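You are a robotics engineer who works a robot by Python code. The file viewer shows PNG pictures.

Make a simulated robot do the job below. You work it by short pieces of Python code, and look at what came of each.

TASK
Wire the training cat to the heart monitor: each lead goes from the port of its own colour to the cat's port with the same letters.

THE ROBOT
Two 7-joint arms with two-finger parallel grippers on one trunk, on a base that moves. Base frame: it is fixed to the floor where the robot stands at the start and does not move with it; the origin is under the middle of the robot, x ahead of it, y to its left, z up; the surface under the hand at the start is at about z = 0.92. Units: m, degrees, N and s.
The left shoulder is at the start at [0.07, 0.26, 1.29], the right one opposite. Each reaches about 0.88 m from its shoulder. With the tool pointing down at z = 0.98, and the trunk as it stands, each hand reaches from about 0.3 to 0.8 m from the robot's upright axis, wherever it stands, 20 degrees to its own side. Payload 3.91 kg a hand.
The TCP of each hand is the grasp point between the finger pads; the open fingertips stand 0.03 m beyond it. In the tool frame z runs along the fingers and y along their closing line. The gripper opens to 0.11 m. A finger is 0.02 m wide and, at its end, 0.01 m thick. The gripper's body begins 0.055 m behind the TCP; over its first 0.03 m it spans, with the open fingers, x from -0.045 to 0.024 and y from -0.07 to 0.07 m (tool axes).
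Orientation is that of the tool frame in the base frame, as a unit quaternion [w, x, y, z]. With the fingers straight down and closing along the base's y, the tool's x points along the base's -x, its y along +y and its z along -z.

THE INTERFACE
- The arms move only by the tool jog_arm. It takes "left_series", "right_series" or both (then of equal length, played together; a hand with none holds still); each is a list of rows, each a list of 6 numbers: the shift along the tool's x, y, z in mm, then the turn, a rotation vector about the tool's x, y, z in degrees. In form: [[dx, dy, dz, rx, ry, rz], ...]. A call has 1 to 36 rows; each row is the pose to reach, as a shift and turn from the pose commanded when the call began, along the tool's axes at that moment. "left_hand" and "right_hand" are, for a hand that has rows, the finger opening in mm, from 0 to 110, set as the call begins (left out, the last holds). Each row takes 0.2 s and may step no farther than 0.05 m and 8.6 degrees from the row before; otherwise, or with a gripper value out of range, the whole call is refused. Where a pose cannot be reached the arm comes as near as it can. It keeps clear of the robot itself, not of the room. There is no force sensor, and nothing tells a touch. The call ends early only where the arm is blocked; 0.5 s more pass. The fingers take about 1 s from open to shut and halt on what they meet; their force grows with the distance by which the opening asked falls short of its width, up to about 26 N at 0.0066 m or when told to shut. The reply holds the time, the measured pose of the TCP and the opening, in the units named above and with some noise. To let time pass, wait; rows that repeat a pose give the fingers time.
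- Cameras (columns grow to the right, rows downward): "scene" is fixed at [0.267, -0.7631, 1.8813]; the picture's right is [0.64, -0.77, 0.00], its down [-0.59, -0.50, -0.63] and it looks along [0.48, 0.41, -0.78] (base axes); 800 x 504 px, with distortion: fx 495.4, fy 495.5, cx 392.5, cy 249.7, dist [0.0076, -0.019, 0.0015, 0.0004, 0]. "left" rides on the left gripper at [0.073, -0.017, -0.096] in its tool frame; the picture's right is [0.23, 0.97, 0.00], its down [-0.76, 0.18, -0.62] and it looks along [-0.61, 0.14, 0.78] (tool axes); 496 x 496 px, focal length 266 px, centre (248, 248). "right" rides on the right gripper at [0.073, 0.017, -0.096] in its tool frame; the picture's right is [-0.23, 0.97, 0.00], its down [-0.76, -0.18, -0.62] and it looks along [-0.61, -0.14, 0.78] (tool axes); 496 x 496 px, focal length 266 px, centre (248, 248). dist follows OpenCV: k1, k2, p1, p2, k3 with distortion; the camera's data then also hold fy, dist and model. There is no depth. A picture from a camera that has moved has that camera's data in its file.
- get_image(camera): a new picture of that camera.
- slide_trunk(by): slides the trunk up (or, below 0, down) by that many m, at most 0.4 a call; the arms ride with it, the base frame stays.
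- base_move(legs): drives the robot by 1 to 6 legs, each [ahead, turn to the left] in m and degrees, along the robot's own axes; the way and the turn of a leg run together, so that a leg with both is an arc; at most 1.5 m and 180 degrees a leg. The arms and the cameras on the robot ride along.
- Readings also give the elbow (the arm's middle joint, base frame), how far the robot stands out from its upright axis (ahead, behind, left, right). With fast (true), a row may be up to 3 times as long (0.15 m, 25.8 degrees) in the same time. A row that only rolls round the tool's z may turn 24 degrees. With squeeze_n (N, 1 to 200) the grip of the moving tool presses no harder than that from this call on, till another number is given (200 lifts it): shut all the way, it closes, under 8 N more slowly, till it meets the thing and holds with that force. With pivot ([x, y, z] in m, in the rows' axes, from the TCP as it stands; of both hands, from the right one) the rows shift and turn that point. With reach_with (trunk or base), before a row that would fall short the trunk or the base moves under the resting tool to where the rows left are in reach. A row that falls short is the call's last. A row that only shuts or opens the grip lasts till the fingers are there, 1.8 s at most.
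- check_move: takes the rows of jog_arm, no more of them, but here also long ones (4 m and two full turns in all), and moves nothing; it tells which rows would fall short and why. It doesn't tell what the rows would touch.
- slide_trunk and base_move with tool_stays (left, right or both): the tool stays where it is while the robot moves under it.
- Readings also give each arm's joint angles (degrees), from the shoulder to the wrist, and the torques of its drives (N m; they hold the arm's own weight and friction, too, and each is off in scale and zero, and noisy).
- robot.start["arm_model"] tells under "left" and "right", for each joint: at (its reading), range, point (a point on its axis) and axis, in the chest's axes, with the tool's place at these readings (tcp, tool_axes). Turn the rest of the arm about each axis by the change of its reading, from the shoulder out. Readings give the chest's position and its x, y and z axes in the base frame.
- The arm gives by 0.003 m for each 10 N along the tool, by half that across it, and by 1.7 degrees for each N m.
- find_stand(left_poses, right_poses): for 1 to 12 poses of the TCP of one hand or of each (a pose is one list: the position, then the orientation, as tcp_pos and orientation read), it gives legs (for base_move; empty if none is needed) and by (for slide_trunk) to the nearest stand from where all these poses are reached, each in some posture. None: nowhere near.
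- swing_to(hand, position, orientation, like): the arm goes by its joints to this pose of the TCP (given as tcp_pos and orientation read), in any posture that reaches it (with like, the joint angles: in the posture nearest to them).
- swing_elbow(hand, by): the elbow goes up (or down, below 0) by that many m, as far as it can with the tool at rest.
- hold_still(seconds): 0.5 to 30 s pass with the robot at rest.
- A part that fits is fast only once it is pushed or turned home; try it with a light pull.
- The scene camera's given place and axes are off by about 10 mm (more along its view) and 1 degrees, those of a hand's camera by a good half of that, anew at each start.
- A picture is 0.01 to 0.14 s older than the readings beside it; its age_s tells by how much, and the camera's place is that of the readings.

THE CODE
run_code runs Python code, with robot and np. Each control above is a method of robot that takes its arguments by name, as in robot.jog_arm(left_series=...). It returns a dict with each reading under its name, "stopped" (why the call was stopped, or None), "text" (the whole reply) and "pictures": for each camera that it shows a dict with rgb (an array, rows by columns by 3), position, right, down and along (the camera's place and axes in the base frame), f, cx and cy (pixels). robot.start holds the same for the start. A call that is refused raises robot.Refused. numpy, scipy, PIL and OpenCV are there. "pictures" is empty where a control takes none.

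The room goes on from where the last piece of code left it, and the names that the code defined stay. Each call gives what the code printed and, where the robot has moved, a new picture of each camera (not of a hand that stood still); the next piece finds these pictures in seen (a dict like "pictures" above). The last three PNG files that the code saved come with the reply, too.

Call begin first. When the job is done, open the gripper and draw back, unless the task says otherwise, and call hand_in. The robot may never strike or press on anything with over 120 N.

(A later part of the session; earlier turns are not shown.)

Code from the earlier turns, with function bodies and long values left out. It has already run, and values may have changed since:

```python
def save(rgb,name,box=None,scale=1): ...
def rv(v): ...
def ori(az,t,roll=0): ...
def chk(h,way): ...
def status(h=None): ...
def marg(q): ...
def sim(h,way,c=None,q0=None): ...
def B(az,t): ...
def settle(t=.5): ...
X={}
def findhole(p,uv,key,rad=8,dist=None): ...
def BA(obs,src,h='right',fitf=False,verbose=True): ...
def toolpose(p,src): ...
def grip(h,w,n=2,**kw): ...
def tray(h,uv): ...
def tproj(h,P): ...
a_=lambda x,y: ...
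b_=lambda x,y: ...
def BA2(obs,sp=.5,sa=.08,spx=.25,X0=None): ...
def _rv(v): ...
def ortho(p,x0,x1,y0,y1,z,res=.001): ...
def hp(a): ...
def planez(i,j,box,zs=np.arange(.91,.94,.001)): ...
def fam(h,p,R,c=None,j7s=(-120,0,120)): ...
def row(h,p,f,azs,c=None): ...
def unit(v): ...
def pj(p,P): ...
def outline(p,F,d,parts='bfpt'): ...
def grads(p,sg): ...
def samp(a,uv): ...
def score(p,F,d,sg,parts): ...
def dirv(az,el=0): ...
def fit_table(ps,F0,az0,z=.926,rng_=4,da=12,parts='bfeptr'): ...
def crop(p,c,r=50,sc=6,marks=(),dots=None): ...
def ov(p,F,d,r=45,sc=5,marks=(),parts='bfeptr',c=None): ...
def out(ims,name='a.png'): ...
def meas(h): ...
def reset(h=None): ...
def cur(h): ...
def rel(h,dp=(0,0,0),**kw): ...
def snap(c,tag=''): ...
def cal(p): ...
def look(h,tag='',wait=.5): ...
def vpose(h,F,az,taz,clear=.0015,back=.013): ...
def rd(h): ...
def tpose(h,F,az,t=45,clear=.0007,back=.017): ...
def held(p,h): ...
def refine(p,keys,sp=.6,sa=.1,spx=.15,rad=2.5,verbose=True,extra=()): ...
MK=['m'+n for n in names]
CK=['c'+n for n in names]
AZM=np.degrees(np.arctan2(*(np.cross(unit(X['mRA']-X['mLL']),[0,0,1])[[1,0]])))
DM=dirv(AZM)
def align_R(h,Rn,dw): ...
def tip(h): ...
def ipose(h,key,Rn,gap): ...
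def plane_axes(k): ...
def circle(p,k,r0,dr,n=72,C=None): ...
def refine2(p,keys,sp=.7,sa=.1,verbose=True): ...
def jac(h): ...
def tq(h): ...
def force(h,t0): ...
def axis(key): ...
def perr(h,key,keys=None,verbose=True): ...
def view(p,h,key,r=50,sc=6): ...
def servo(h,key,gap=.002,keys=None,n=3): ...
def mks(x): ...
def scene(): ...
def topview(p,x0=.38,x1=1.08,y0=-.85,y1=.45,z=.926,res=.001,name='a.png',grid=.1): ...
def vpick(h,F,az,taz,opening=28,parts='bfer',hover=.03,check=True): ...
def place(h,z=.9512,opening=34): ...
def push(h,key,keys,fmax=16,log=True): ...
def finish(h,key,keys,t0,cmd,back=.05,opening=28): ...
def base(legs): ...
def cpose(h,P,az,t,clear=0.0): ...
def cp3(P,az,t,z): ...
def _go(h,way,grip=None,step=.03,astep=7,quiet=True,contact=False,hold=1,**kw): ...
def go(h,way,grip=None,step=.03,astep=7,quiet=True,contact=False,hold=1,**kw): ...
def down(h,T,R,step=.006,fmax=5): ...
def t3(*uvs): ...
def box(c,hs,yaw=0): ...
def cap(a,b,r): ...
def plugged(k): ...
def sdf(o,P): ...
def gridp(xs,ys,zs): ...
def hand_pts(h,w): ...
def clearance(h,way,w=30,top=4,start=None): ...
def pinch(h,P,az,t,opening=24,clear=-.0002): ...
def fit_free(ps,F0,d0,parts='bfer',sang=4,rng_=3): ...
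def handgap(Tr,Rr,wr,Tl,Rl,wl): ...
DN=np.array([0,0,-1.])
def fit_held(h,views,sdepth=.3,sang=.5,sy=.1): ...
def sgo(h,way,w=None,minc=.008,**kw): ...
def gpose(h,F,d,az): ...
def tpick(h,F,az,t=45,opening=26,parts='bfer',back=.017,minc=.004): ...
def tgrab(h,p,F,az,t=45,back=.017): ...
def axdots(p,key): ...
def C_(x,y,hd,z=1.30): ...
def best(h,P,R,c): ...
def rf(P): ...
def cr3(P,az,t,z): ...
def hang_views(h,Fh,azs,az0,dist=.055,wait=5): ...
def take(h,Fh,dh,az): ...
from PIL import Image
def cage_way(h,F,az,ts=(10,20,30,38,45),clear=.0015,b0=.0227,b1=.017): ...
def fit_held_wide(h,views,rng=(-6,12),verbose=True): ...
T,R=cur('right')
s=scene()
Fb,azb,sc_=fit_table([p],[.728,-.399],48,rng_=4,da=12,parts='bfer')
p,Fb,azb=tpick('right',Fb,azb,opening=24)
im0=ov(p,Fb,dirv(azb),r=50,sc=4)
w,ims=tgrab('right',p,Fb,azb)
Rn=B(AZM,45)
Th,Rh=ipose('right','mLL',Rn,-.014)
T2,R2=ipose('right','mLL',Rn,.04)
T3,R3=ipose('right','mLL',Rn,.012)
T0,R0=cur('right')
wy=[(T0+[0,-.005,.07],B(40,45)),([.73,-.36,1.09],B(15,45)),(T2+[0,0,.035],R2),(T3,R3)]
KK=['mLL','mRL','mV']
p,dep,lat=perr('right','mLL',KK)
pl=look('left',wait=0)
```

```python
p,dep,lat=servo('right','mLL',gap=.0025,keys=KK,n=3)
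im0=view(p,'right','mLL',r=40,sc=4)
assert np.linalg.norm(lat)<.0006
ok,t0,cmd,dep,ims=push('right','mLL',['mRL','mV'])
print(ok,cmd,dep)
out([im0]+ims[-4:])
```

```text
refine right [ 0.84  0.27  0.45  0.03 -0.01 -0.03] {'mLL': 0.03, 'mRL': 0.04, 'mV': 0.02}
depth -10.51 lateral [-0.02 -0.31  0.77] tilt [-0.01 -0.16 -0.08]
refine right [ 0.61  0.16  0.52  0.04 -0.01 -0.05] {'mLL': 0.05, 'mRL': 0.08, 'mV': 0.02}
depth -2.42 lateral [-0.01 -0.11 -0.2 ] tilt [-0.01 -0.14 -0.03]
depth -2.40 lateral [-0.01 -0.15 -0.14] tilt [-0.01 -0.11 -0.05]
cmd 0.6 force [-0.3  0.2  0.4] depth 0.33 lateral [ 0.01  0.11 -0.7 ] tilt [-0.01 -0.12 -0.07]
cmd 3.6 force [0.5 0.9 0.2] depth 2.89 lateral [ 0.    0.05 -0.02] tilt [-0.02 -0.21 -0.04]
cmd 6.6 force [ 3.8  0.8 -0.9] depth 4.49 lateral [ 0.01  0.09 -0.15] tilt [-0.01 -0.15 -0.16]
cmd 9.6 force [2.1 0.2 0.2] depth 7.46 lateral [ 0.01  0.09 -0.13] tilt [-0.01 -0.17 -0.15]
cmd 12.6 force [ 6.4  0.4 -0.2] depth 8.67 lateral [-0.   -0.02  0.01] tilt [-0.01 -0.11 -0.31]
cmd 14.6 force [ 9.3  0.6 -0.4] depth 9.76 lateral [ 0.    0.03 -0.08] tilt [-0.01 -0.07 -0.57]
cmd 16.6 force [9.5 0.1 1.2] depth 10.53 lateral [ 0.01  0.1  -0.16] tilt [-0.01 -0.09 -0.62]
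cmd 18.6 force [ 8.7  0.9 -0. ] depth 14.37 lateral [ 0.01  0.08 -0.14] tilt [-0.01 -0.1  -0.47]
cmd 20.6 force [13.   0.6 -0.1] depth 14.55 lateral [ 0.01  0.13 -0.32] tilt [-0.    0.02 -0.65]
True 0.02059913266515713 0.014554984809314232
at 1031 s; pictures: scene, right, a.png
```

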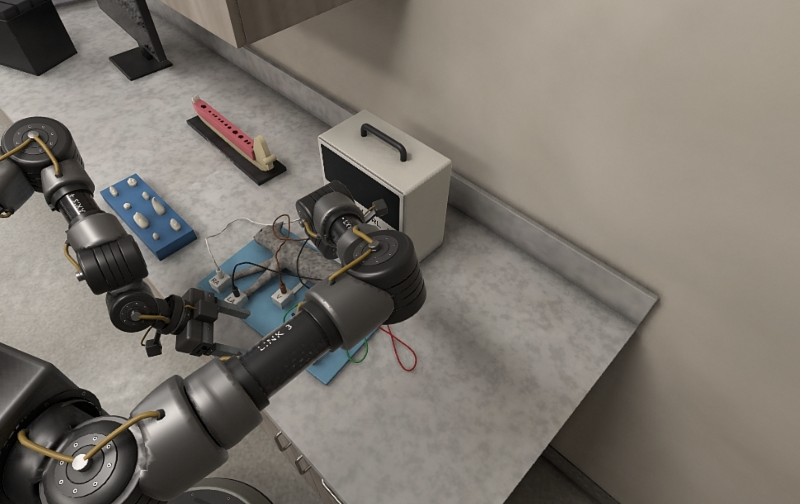

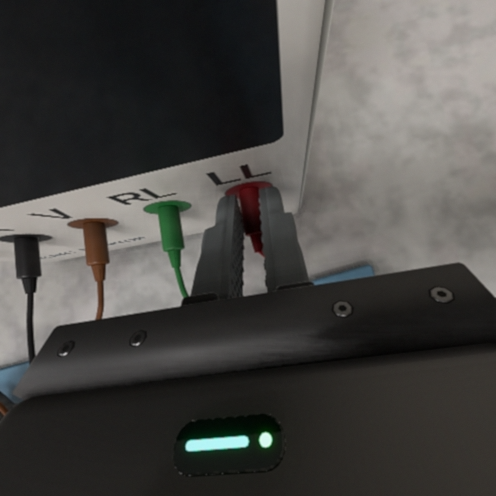

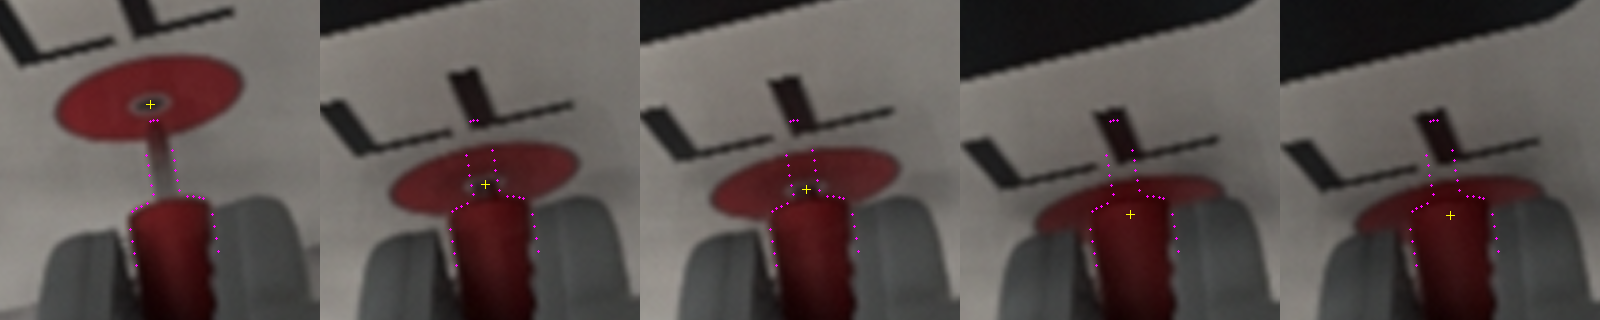

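```python
im=finish('right','mLL',['mRL','mV'],t0,cmd,back=.05,opening=26)
plugged('mLL')
T,R=cur('right')
sgo('right',[(T+[-.005,.005,.03],R),([.785,-.172,1.115],Rn)],grip=90,step=.015)
p=refine2(look('right'),MK)
ims=[ov(p,X[k]+DM*.0004,DM,r=28,sc=6,parts='bfer') for k in MK]
out(ims)
def seat(p,k):
    a=axis(k);ds=np.arange(-5,1.6,.1)/1000
    sc=[score(p,X[k]+a*d,a,.8,'bfer') for d in ds];return round(ds[int(np.argmax(sc))]*1000,1),round(max(sc),1)
print({k:seat(p,k) for k in MK})
```

```text
cmd 0.0122 force [-2.6  0.8 -1.6] depth 14.36 lateral [-0.01 -0.09  0.12] tilt [-0.02 -0.22  0.27]
cmd 0.0143 force [-4.4 -0.2  0.7] depth 14.43 lateral [ 0.    0.02 -0.1 ] tilt [-0.01 -0.18  0.1 ]
right err mm [ 0.7 -0.3  0.8] deg [ 0.08 -0.14 -0.06] q [ 100.3   32.7 -111.3  101.1  -74.7  -39.6    2.5] w 0.0258
refine right [-0.1   0.07  0.18  0.02 -0.   -0.02] {'mRL': 0.04, 'mV': 0.04}
clear mm: finger-monitor 31, finger-pmRL 35, finger-pmLL 53, finger-pmV 54 | q [ 108.   14. -122.   87.  -68.  -26.    7.]
refine right [ 0.17  0.32  0.23  0.04 -0.01 -0.04] {'mRA': 0.01, 'mLA': 0.04, 'mV': 0.06, 'mRL': 0.03}
{'mRA': (np.float64(0.5), np.float64(3.1)), 'mLA': (np.float64(1.5), np.float64(6.9)), 'mV': (np.float64(0.5), np.float64(6.0)), 'mRL': (np.float64(0.5), np.float64(5.9)), 'mLL': (np.float64(1.5), np.float64(5.9))}
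at 1040 s; pictures: scene, right, a.png
```

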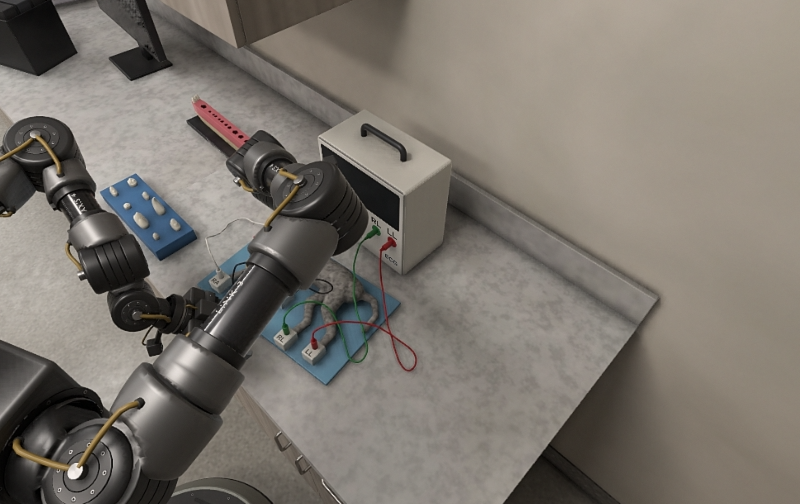

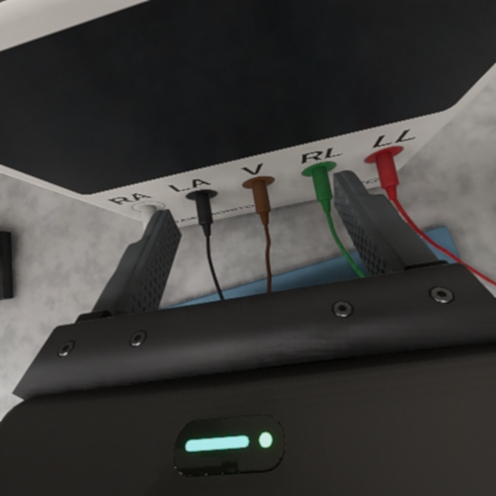

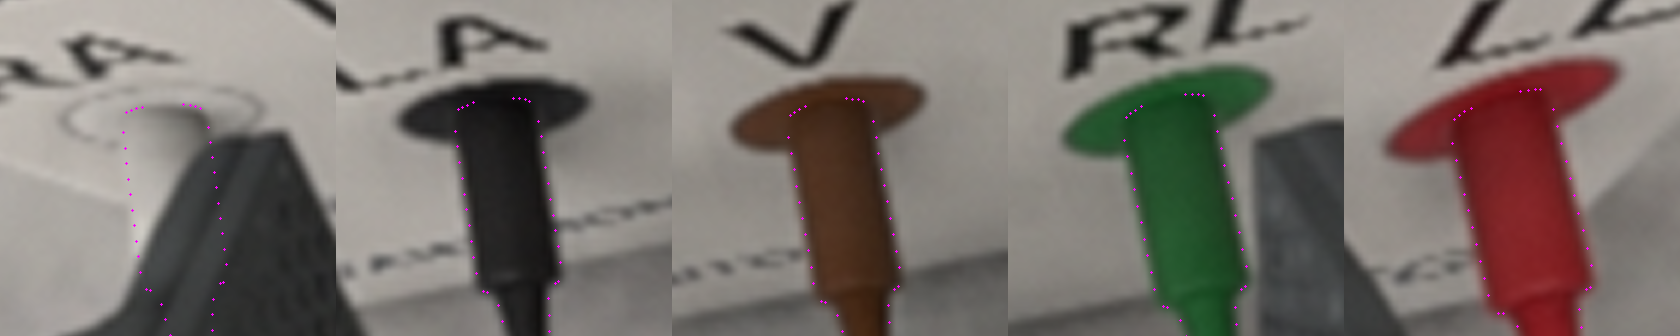

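```python
sgo('right',[([.765,-.15,1.135],Rn)],step=.015)
p=refine2(look('right'),MK);imw=ov(p,X['mRA']+DM*.0004,DM,r=28,sc=6,parts='bfer');print({k:seat(p,k) for k in MK})
sgo('right',[([.72,-.28,1.19],B(0,40)),([.66,-.52,1.22],B(10,25))],grip=80)
pl=look('left');ims=[];res={}
def cv_(pl,k): return ov(pl,X[k]-[0,0,.0004],DN,r=28,sc=6,parts='bfer')[::-1,::-1]
I={k:cv_(pl,k) for k in ('cV','cRL','cLL')};res.update({k:seat(pl,k) for k in I})
T,R=cur('left')
sgo('left',[([.45,-.12,1.07],ori(-32,45)),([.45,-.005,1.05],ori(-22,45))],grip=100,step=.015)
pl=look('left')
for k in ('cRA','cLA'): I[k]=cv_(pl,k);res[k]=seat(pl,k)
print(res)
out([I[k] for k in CK]+[imw])
```

```text
clear mm: finger-monitor 38, finger-pmRL 62, finger-pmLA 62, finger-pmV 71 | q [ 109.   12. -120.   88.  -73.  -25.   11.]
refine right [ 0.3   0.65  0.12  0.05 -0.02 -0.05] {'mRA': 0.02, 'mV': 0.15, 'mRL': 0.04, 'mLL': 0.07}
{'mRA': (np.float64(0.6), np.float64(3.5)), 'mLA': (np.float64(0.1), np.float64(6.5)), 'mV': (np.float64(0.7), np.float64(5.5)), 'mRL': (np.float64(1.5), np.float64(4.6)), 'mLL': (np.float64(0.9), np.float64(5.9))}
clear mm: finger-monitor 55, finger-pmLA 84, finger-pmRL 84, finger-pmV 90 | q [ 145.   73. -126.  118.  -83.    1.  -38.]
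clear mm: finger-pcLA 53, finger-pcRA 59, finger-pcRL 73, finger-cRA 75 | q [  95.   22. -113.  136.  -48.  -53.  146.]
{'cV': (np.float64(0.7), np.float64(5.5)), 'cRL': (np.float64(0.9), np.float64(6.0)), 'cLL': (np.float64(1.0), np.float64(8.3)), 'cRA': (np.float64(0.1), np.float64(6.3)), 'cLA': (np.float64(-0.5), np.float64(7.0))}
at 1049 s; pictures: scene, right, left
```

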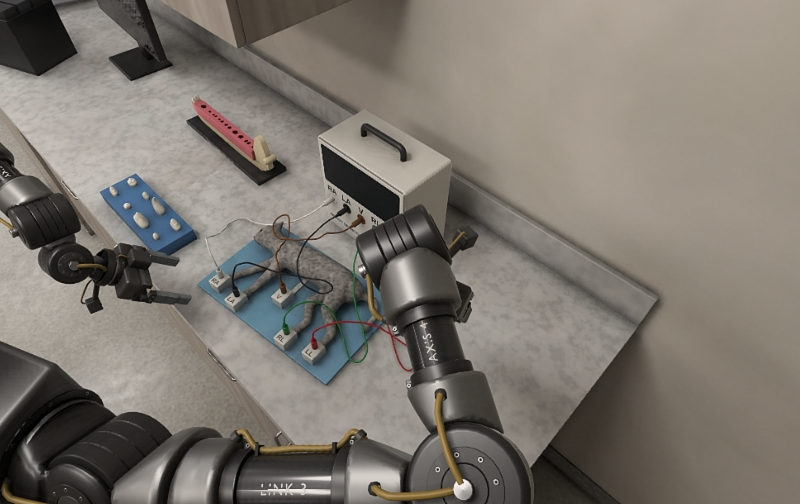

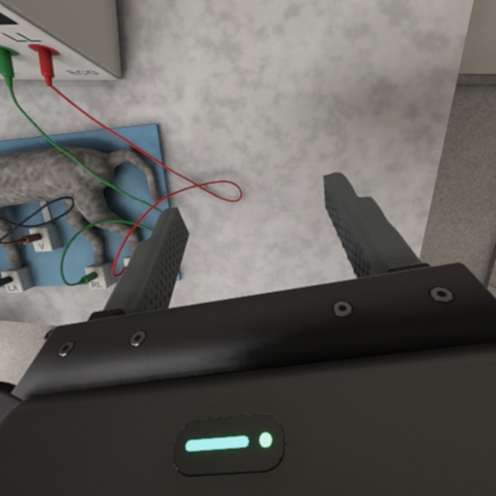

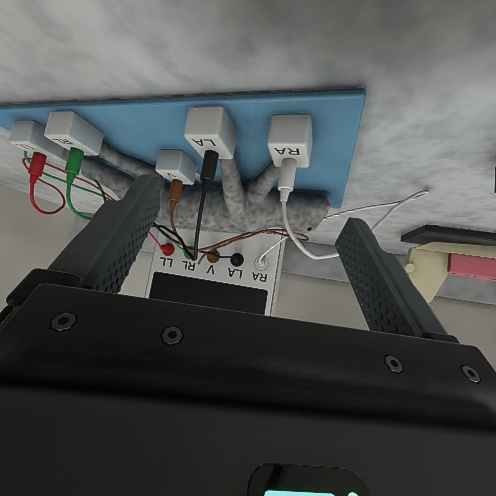

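```python
Image.fromarray(np.vstack([np.hstack([I[k] for k in CK[:3]]),np.hstack([I[k] for k in CK[3:]]+[imw])])).save('plugs.png')
T,R=cur('left')
sgo('left',[(T+[0,.02,.09],R),([.48,.20,1.22],ori(-15,30))],grip=100,step=.025)
sgo('right',[([.62,-.68,1.22],B(-5,25))],grip=100,step=.025)
settle(3)
s=scene();s0=robot.start['pictures']['scene']['rgb']
Image.fromarray(np.vstack([s0[60:440,60:700],s['rgb'][60:440,60:700]])).resize((1280,1520),Image.LANCZOS).save('cmp.png')
save(s['rgb'],'fin.png',(180,160,460,400),4.5)
status()
```

```text
clear mm: finger-pcRA 77, finger-cRA 88, finger-pcLA 90, finger-cLA 99 | q [ 125.   46. -111.  119.  -59.    4.  132.]
clear mm: finger-monitor 227, body-monitor 257, finger-pcLL 263, finger-tail 272 | q [ 169.   86. -146.  103.  -83.   -4.  -53.]
Traceback (most recent call last):
  File "code159", line 4, in <module>
    sgo('right',[([.62,-.68,1.22],B(-5,25))],grip=100,step=.025)
    ~~~^^^^^^^^^^^^^^^^^^^^^^^^^^^^^^^^^^^^^^^^^^^^^^^^^^^^^^^^^
  File "code71", line 7, in sgo
    if e>2: raise RuntimeError('out of reach %s %s %s'%(q,m,e))
            ^^^^^^^^^^^^^^^^^^^^^^^^^^^^^^^^^^^^^^^^^^^^^^^^^^^
RuntimeError: out of reach [ 169.   86. -146.  103.  -83.   -4.  -53.] 1 126.0
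at 1052 s; pictures: scene, left, plugs.png
```

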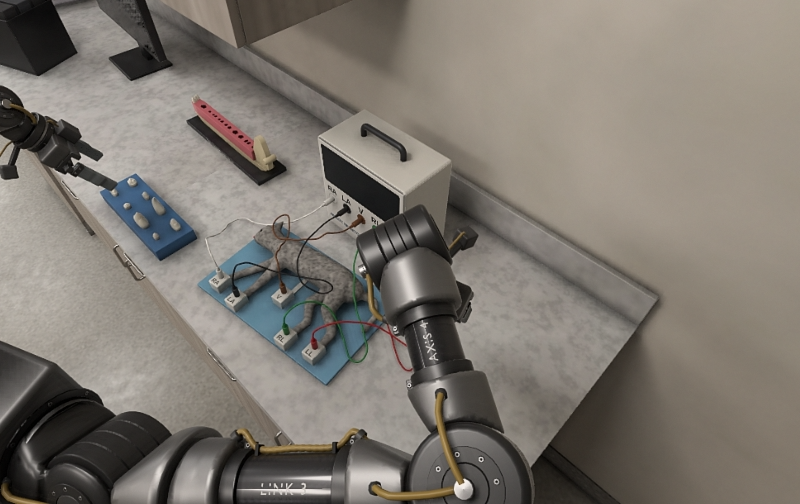

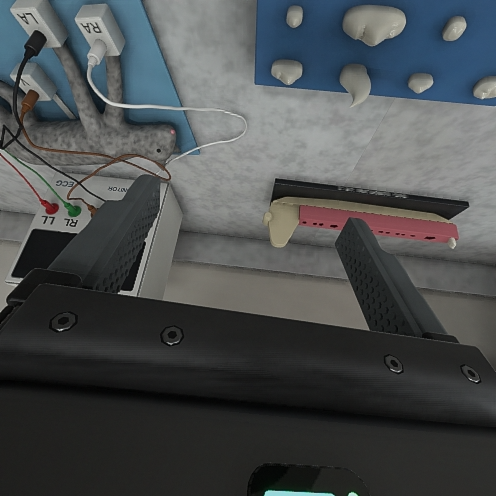

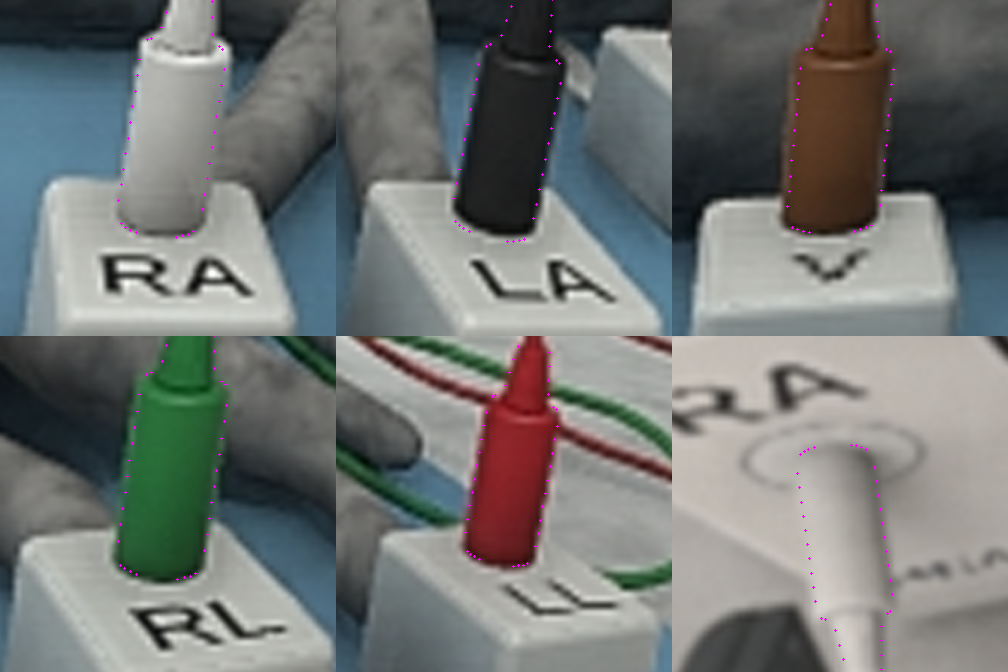

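```python
wy=[([.72,-.60,1.17],B(0,40)),([.74,-.72,1.12],B(-8,48))]
print(chk('right',wy))
sgo('right',wy,grip=100,step=.025)
settle(3)
s=scene();s0=robot.start['pictures']['scene']['rgb']
Image.fromarray(np.vstack([s0[0:440,0:700],s['rgb'][0:440,0:700]])).resize((1260,1584),Image.LANCZOS).save('cmp.png')
save(s['rgb'],'fin.png',(180,160,460,400),4.5)
status()
```

```text
every row is in reach
clear mm: body-counter 203, finger-monitor 217, wrist-counter 232, finger-wall 243 | q [ 106.   97. -105.  100.  -47.  -24.  -69.]
left [0.4784 0.1996 1.2211] z [ 0.482 -0.131 -0.866] x [-0.838  0.222 -0.499] w 0.1005 q [124.0, 46.2, -109.2, 119.4, -59.8, 4.1, 131.3] el [0.1699, 0.3876, 1.4613]
right [ 0.7384 -0.7215  1.12  ] z [ 0.734 -0.105 -0.671] x [ 0.664 -0.093  0.742] w 0.0999 q [131.5, 99.1, -124.7, 99.2, -51.9, -25.5, -72.4] el [0.3219, -0.7822, 1.274]
at 1058 s; pictures: scene, right, cmp.png, fin.png
```

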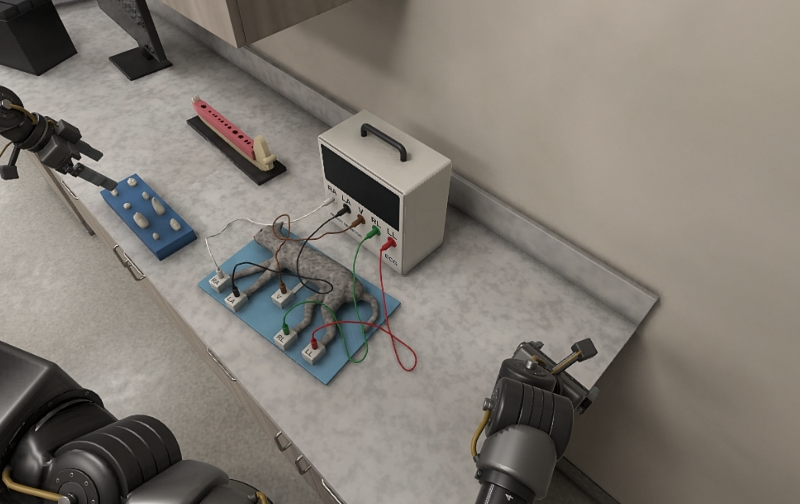

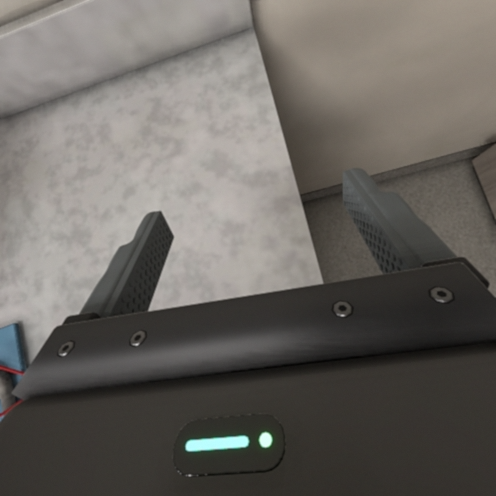

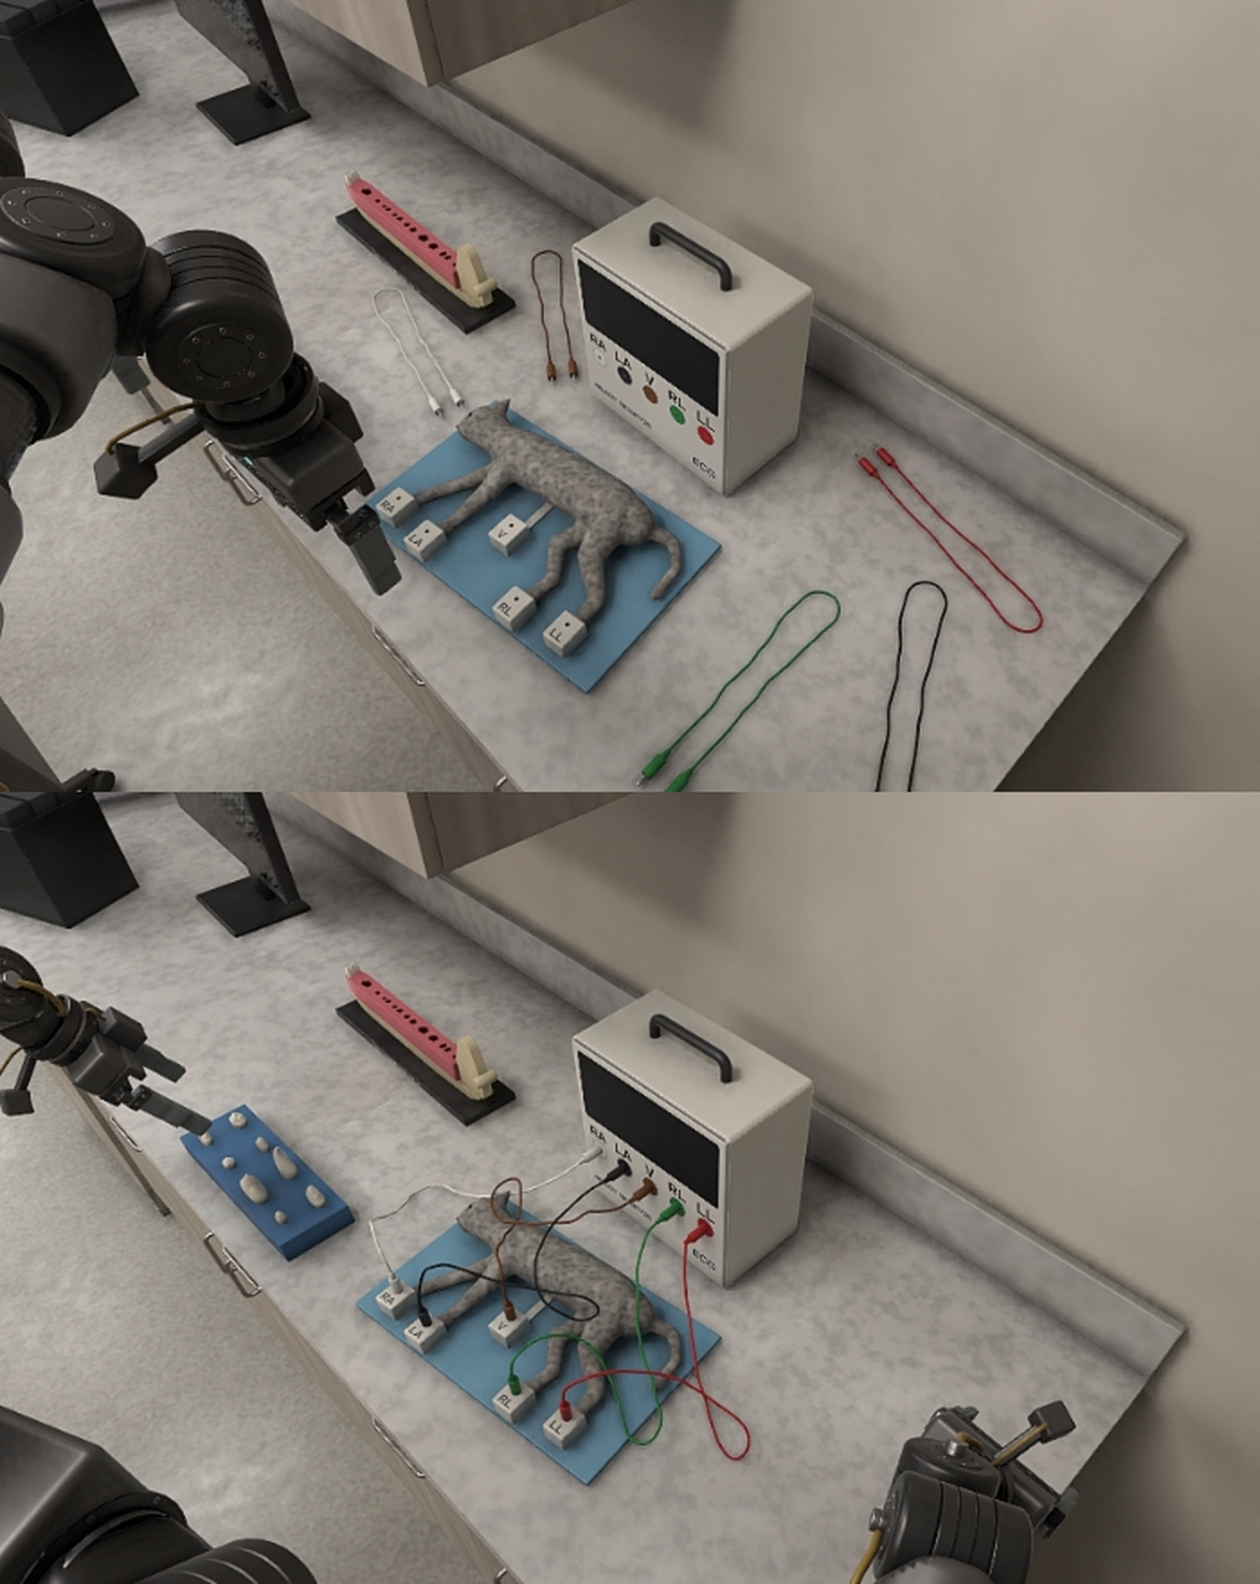

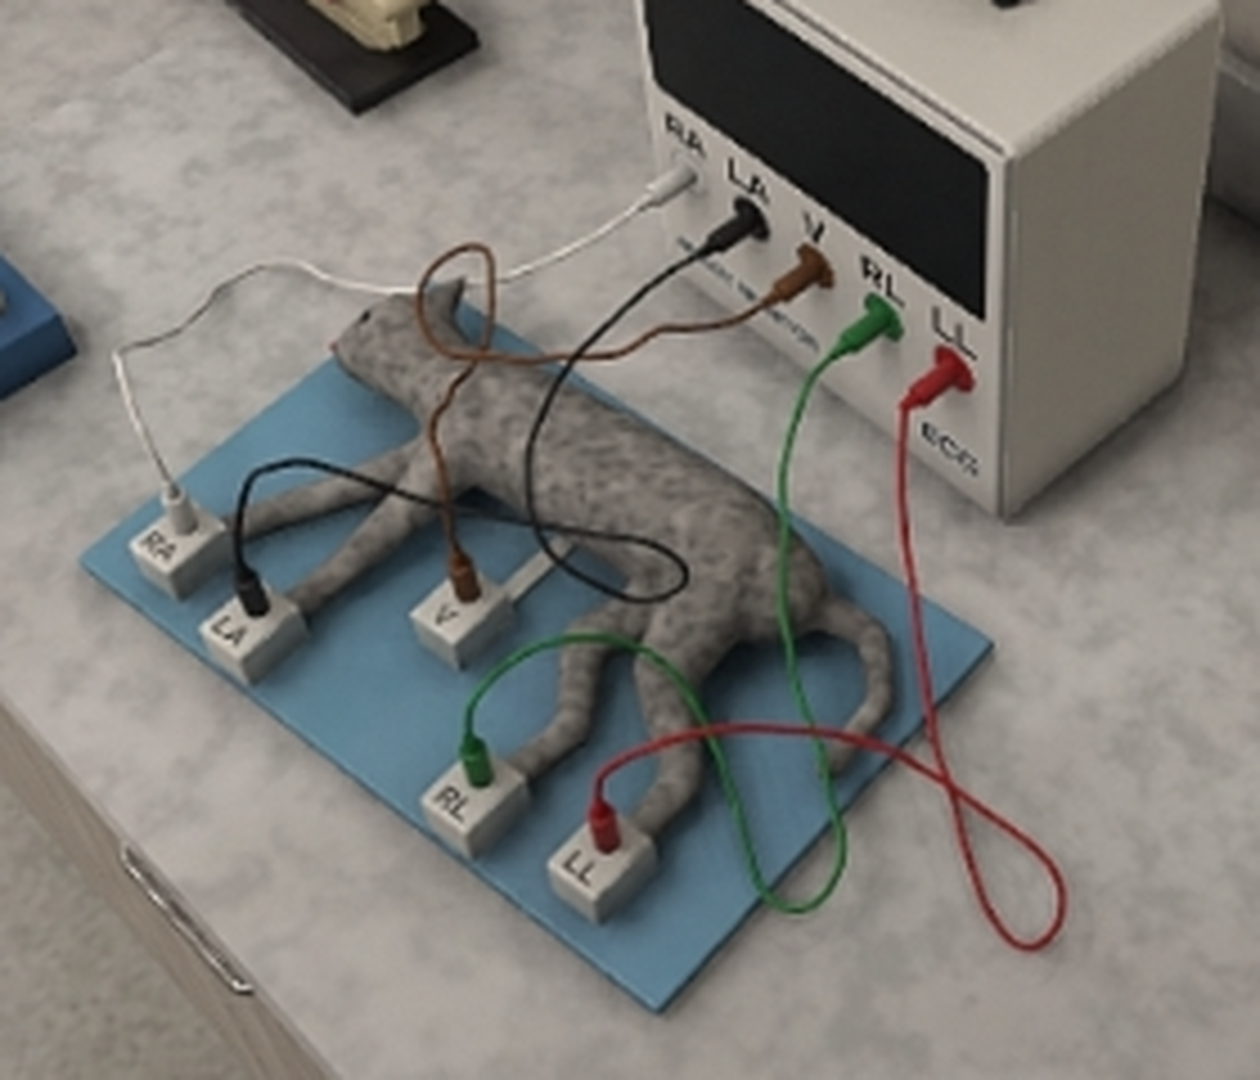

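Request:
hand_in()

```text
Handed in.
```

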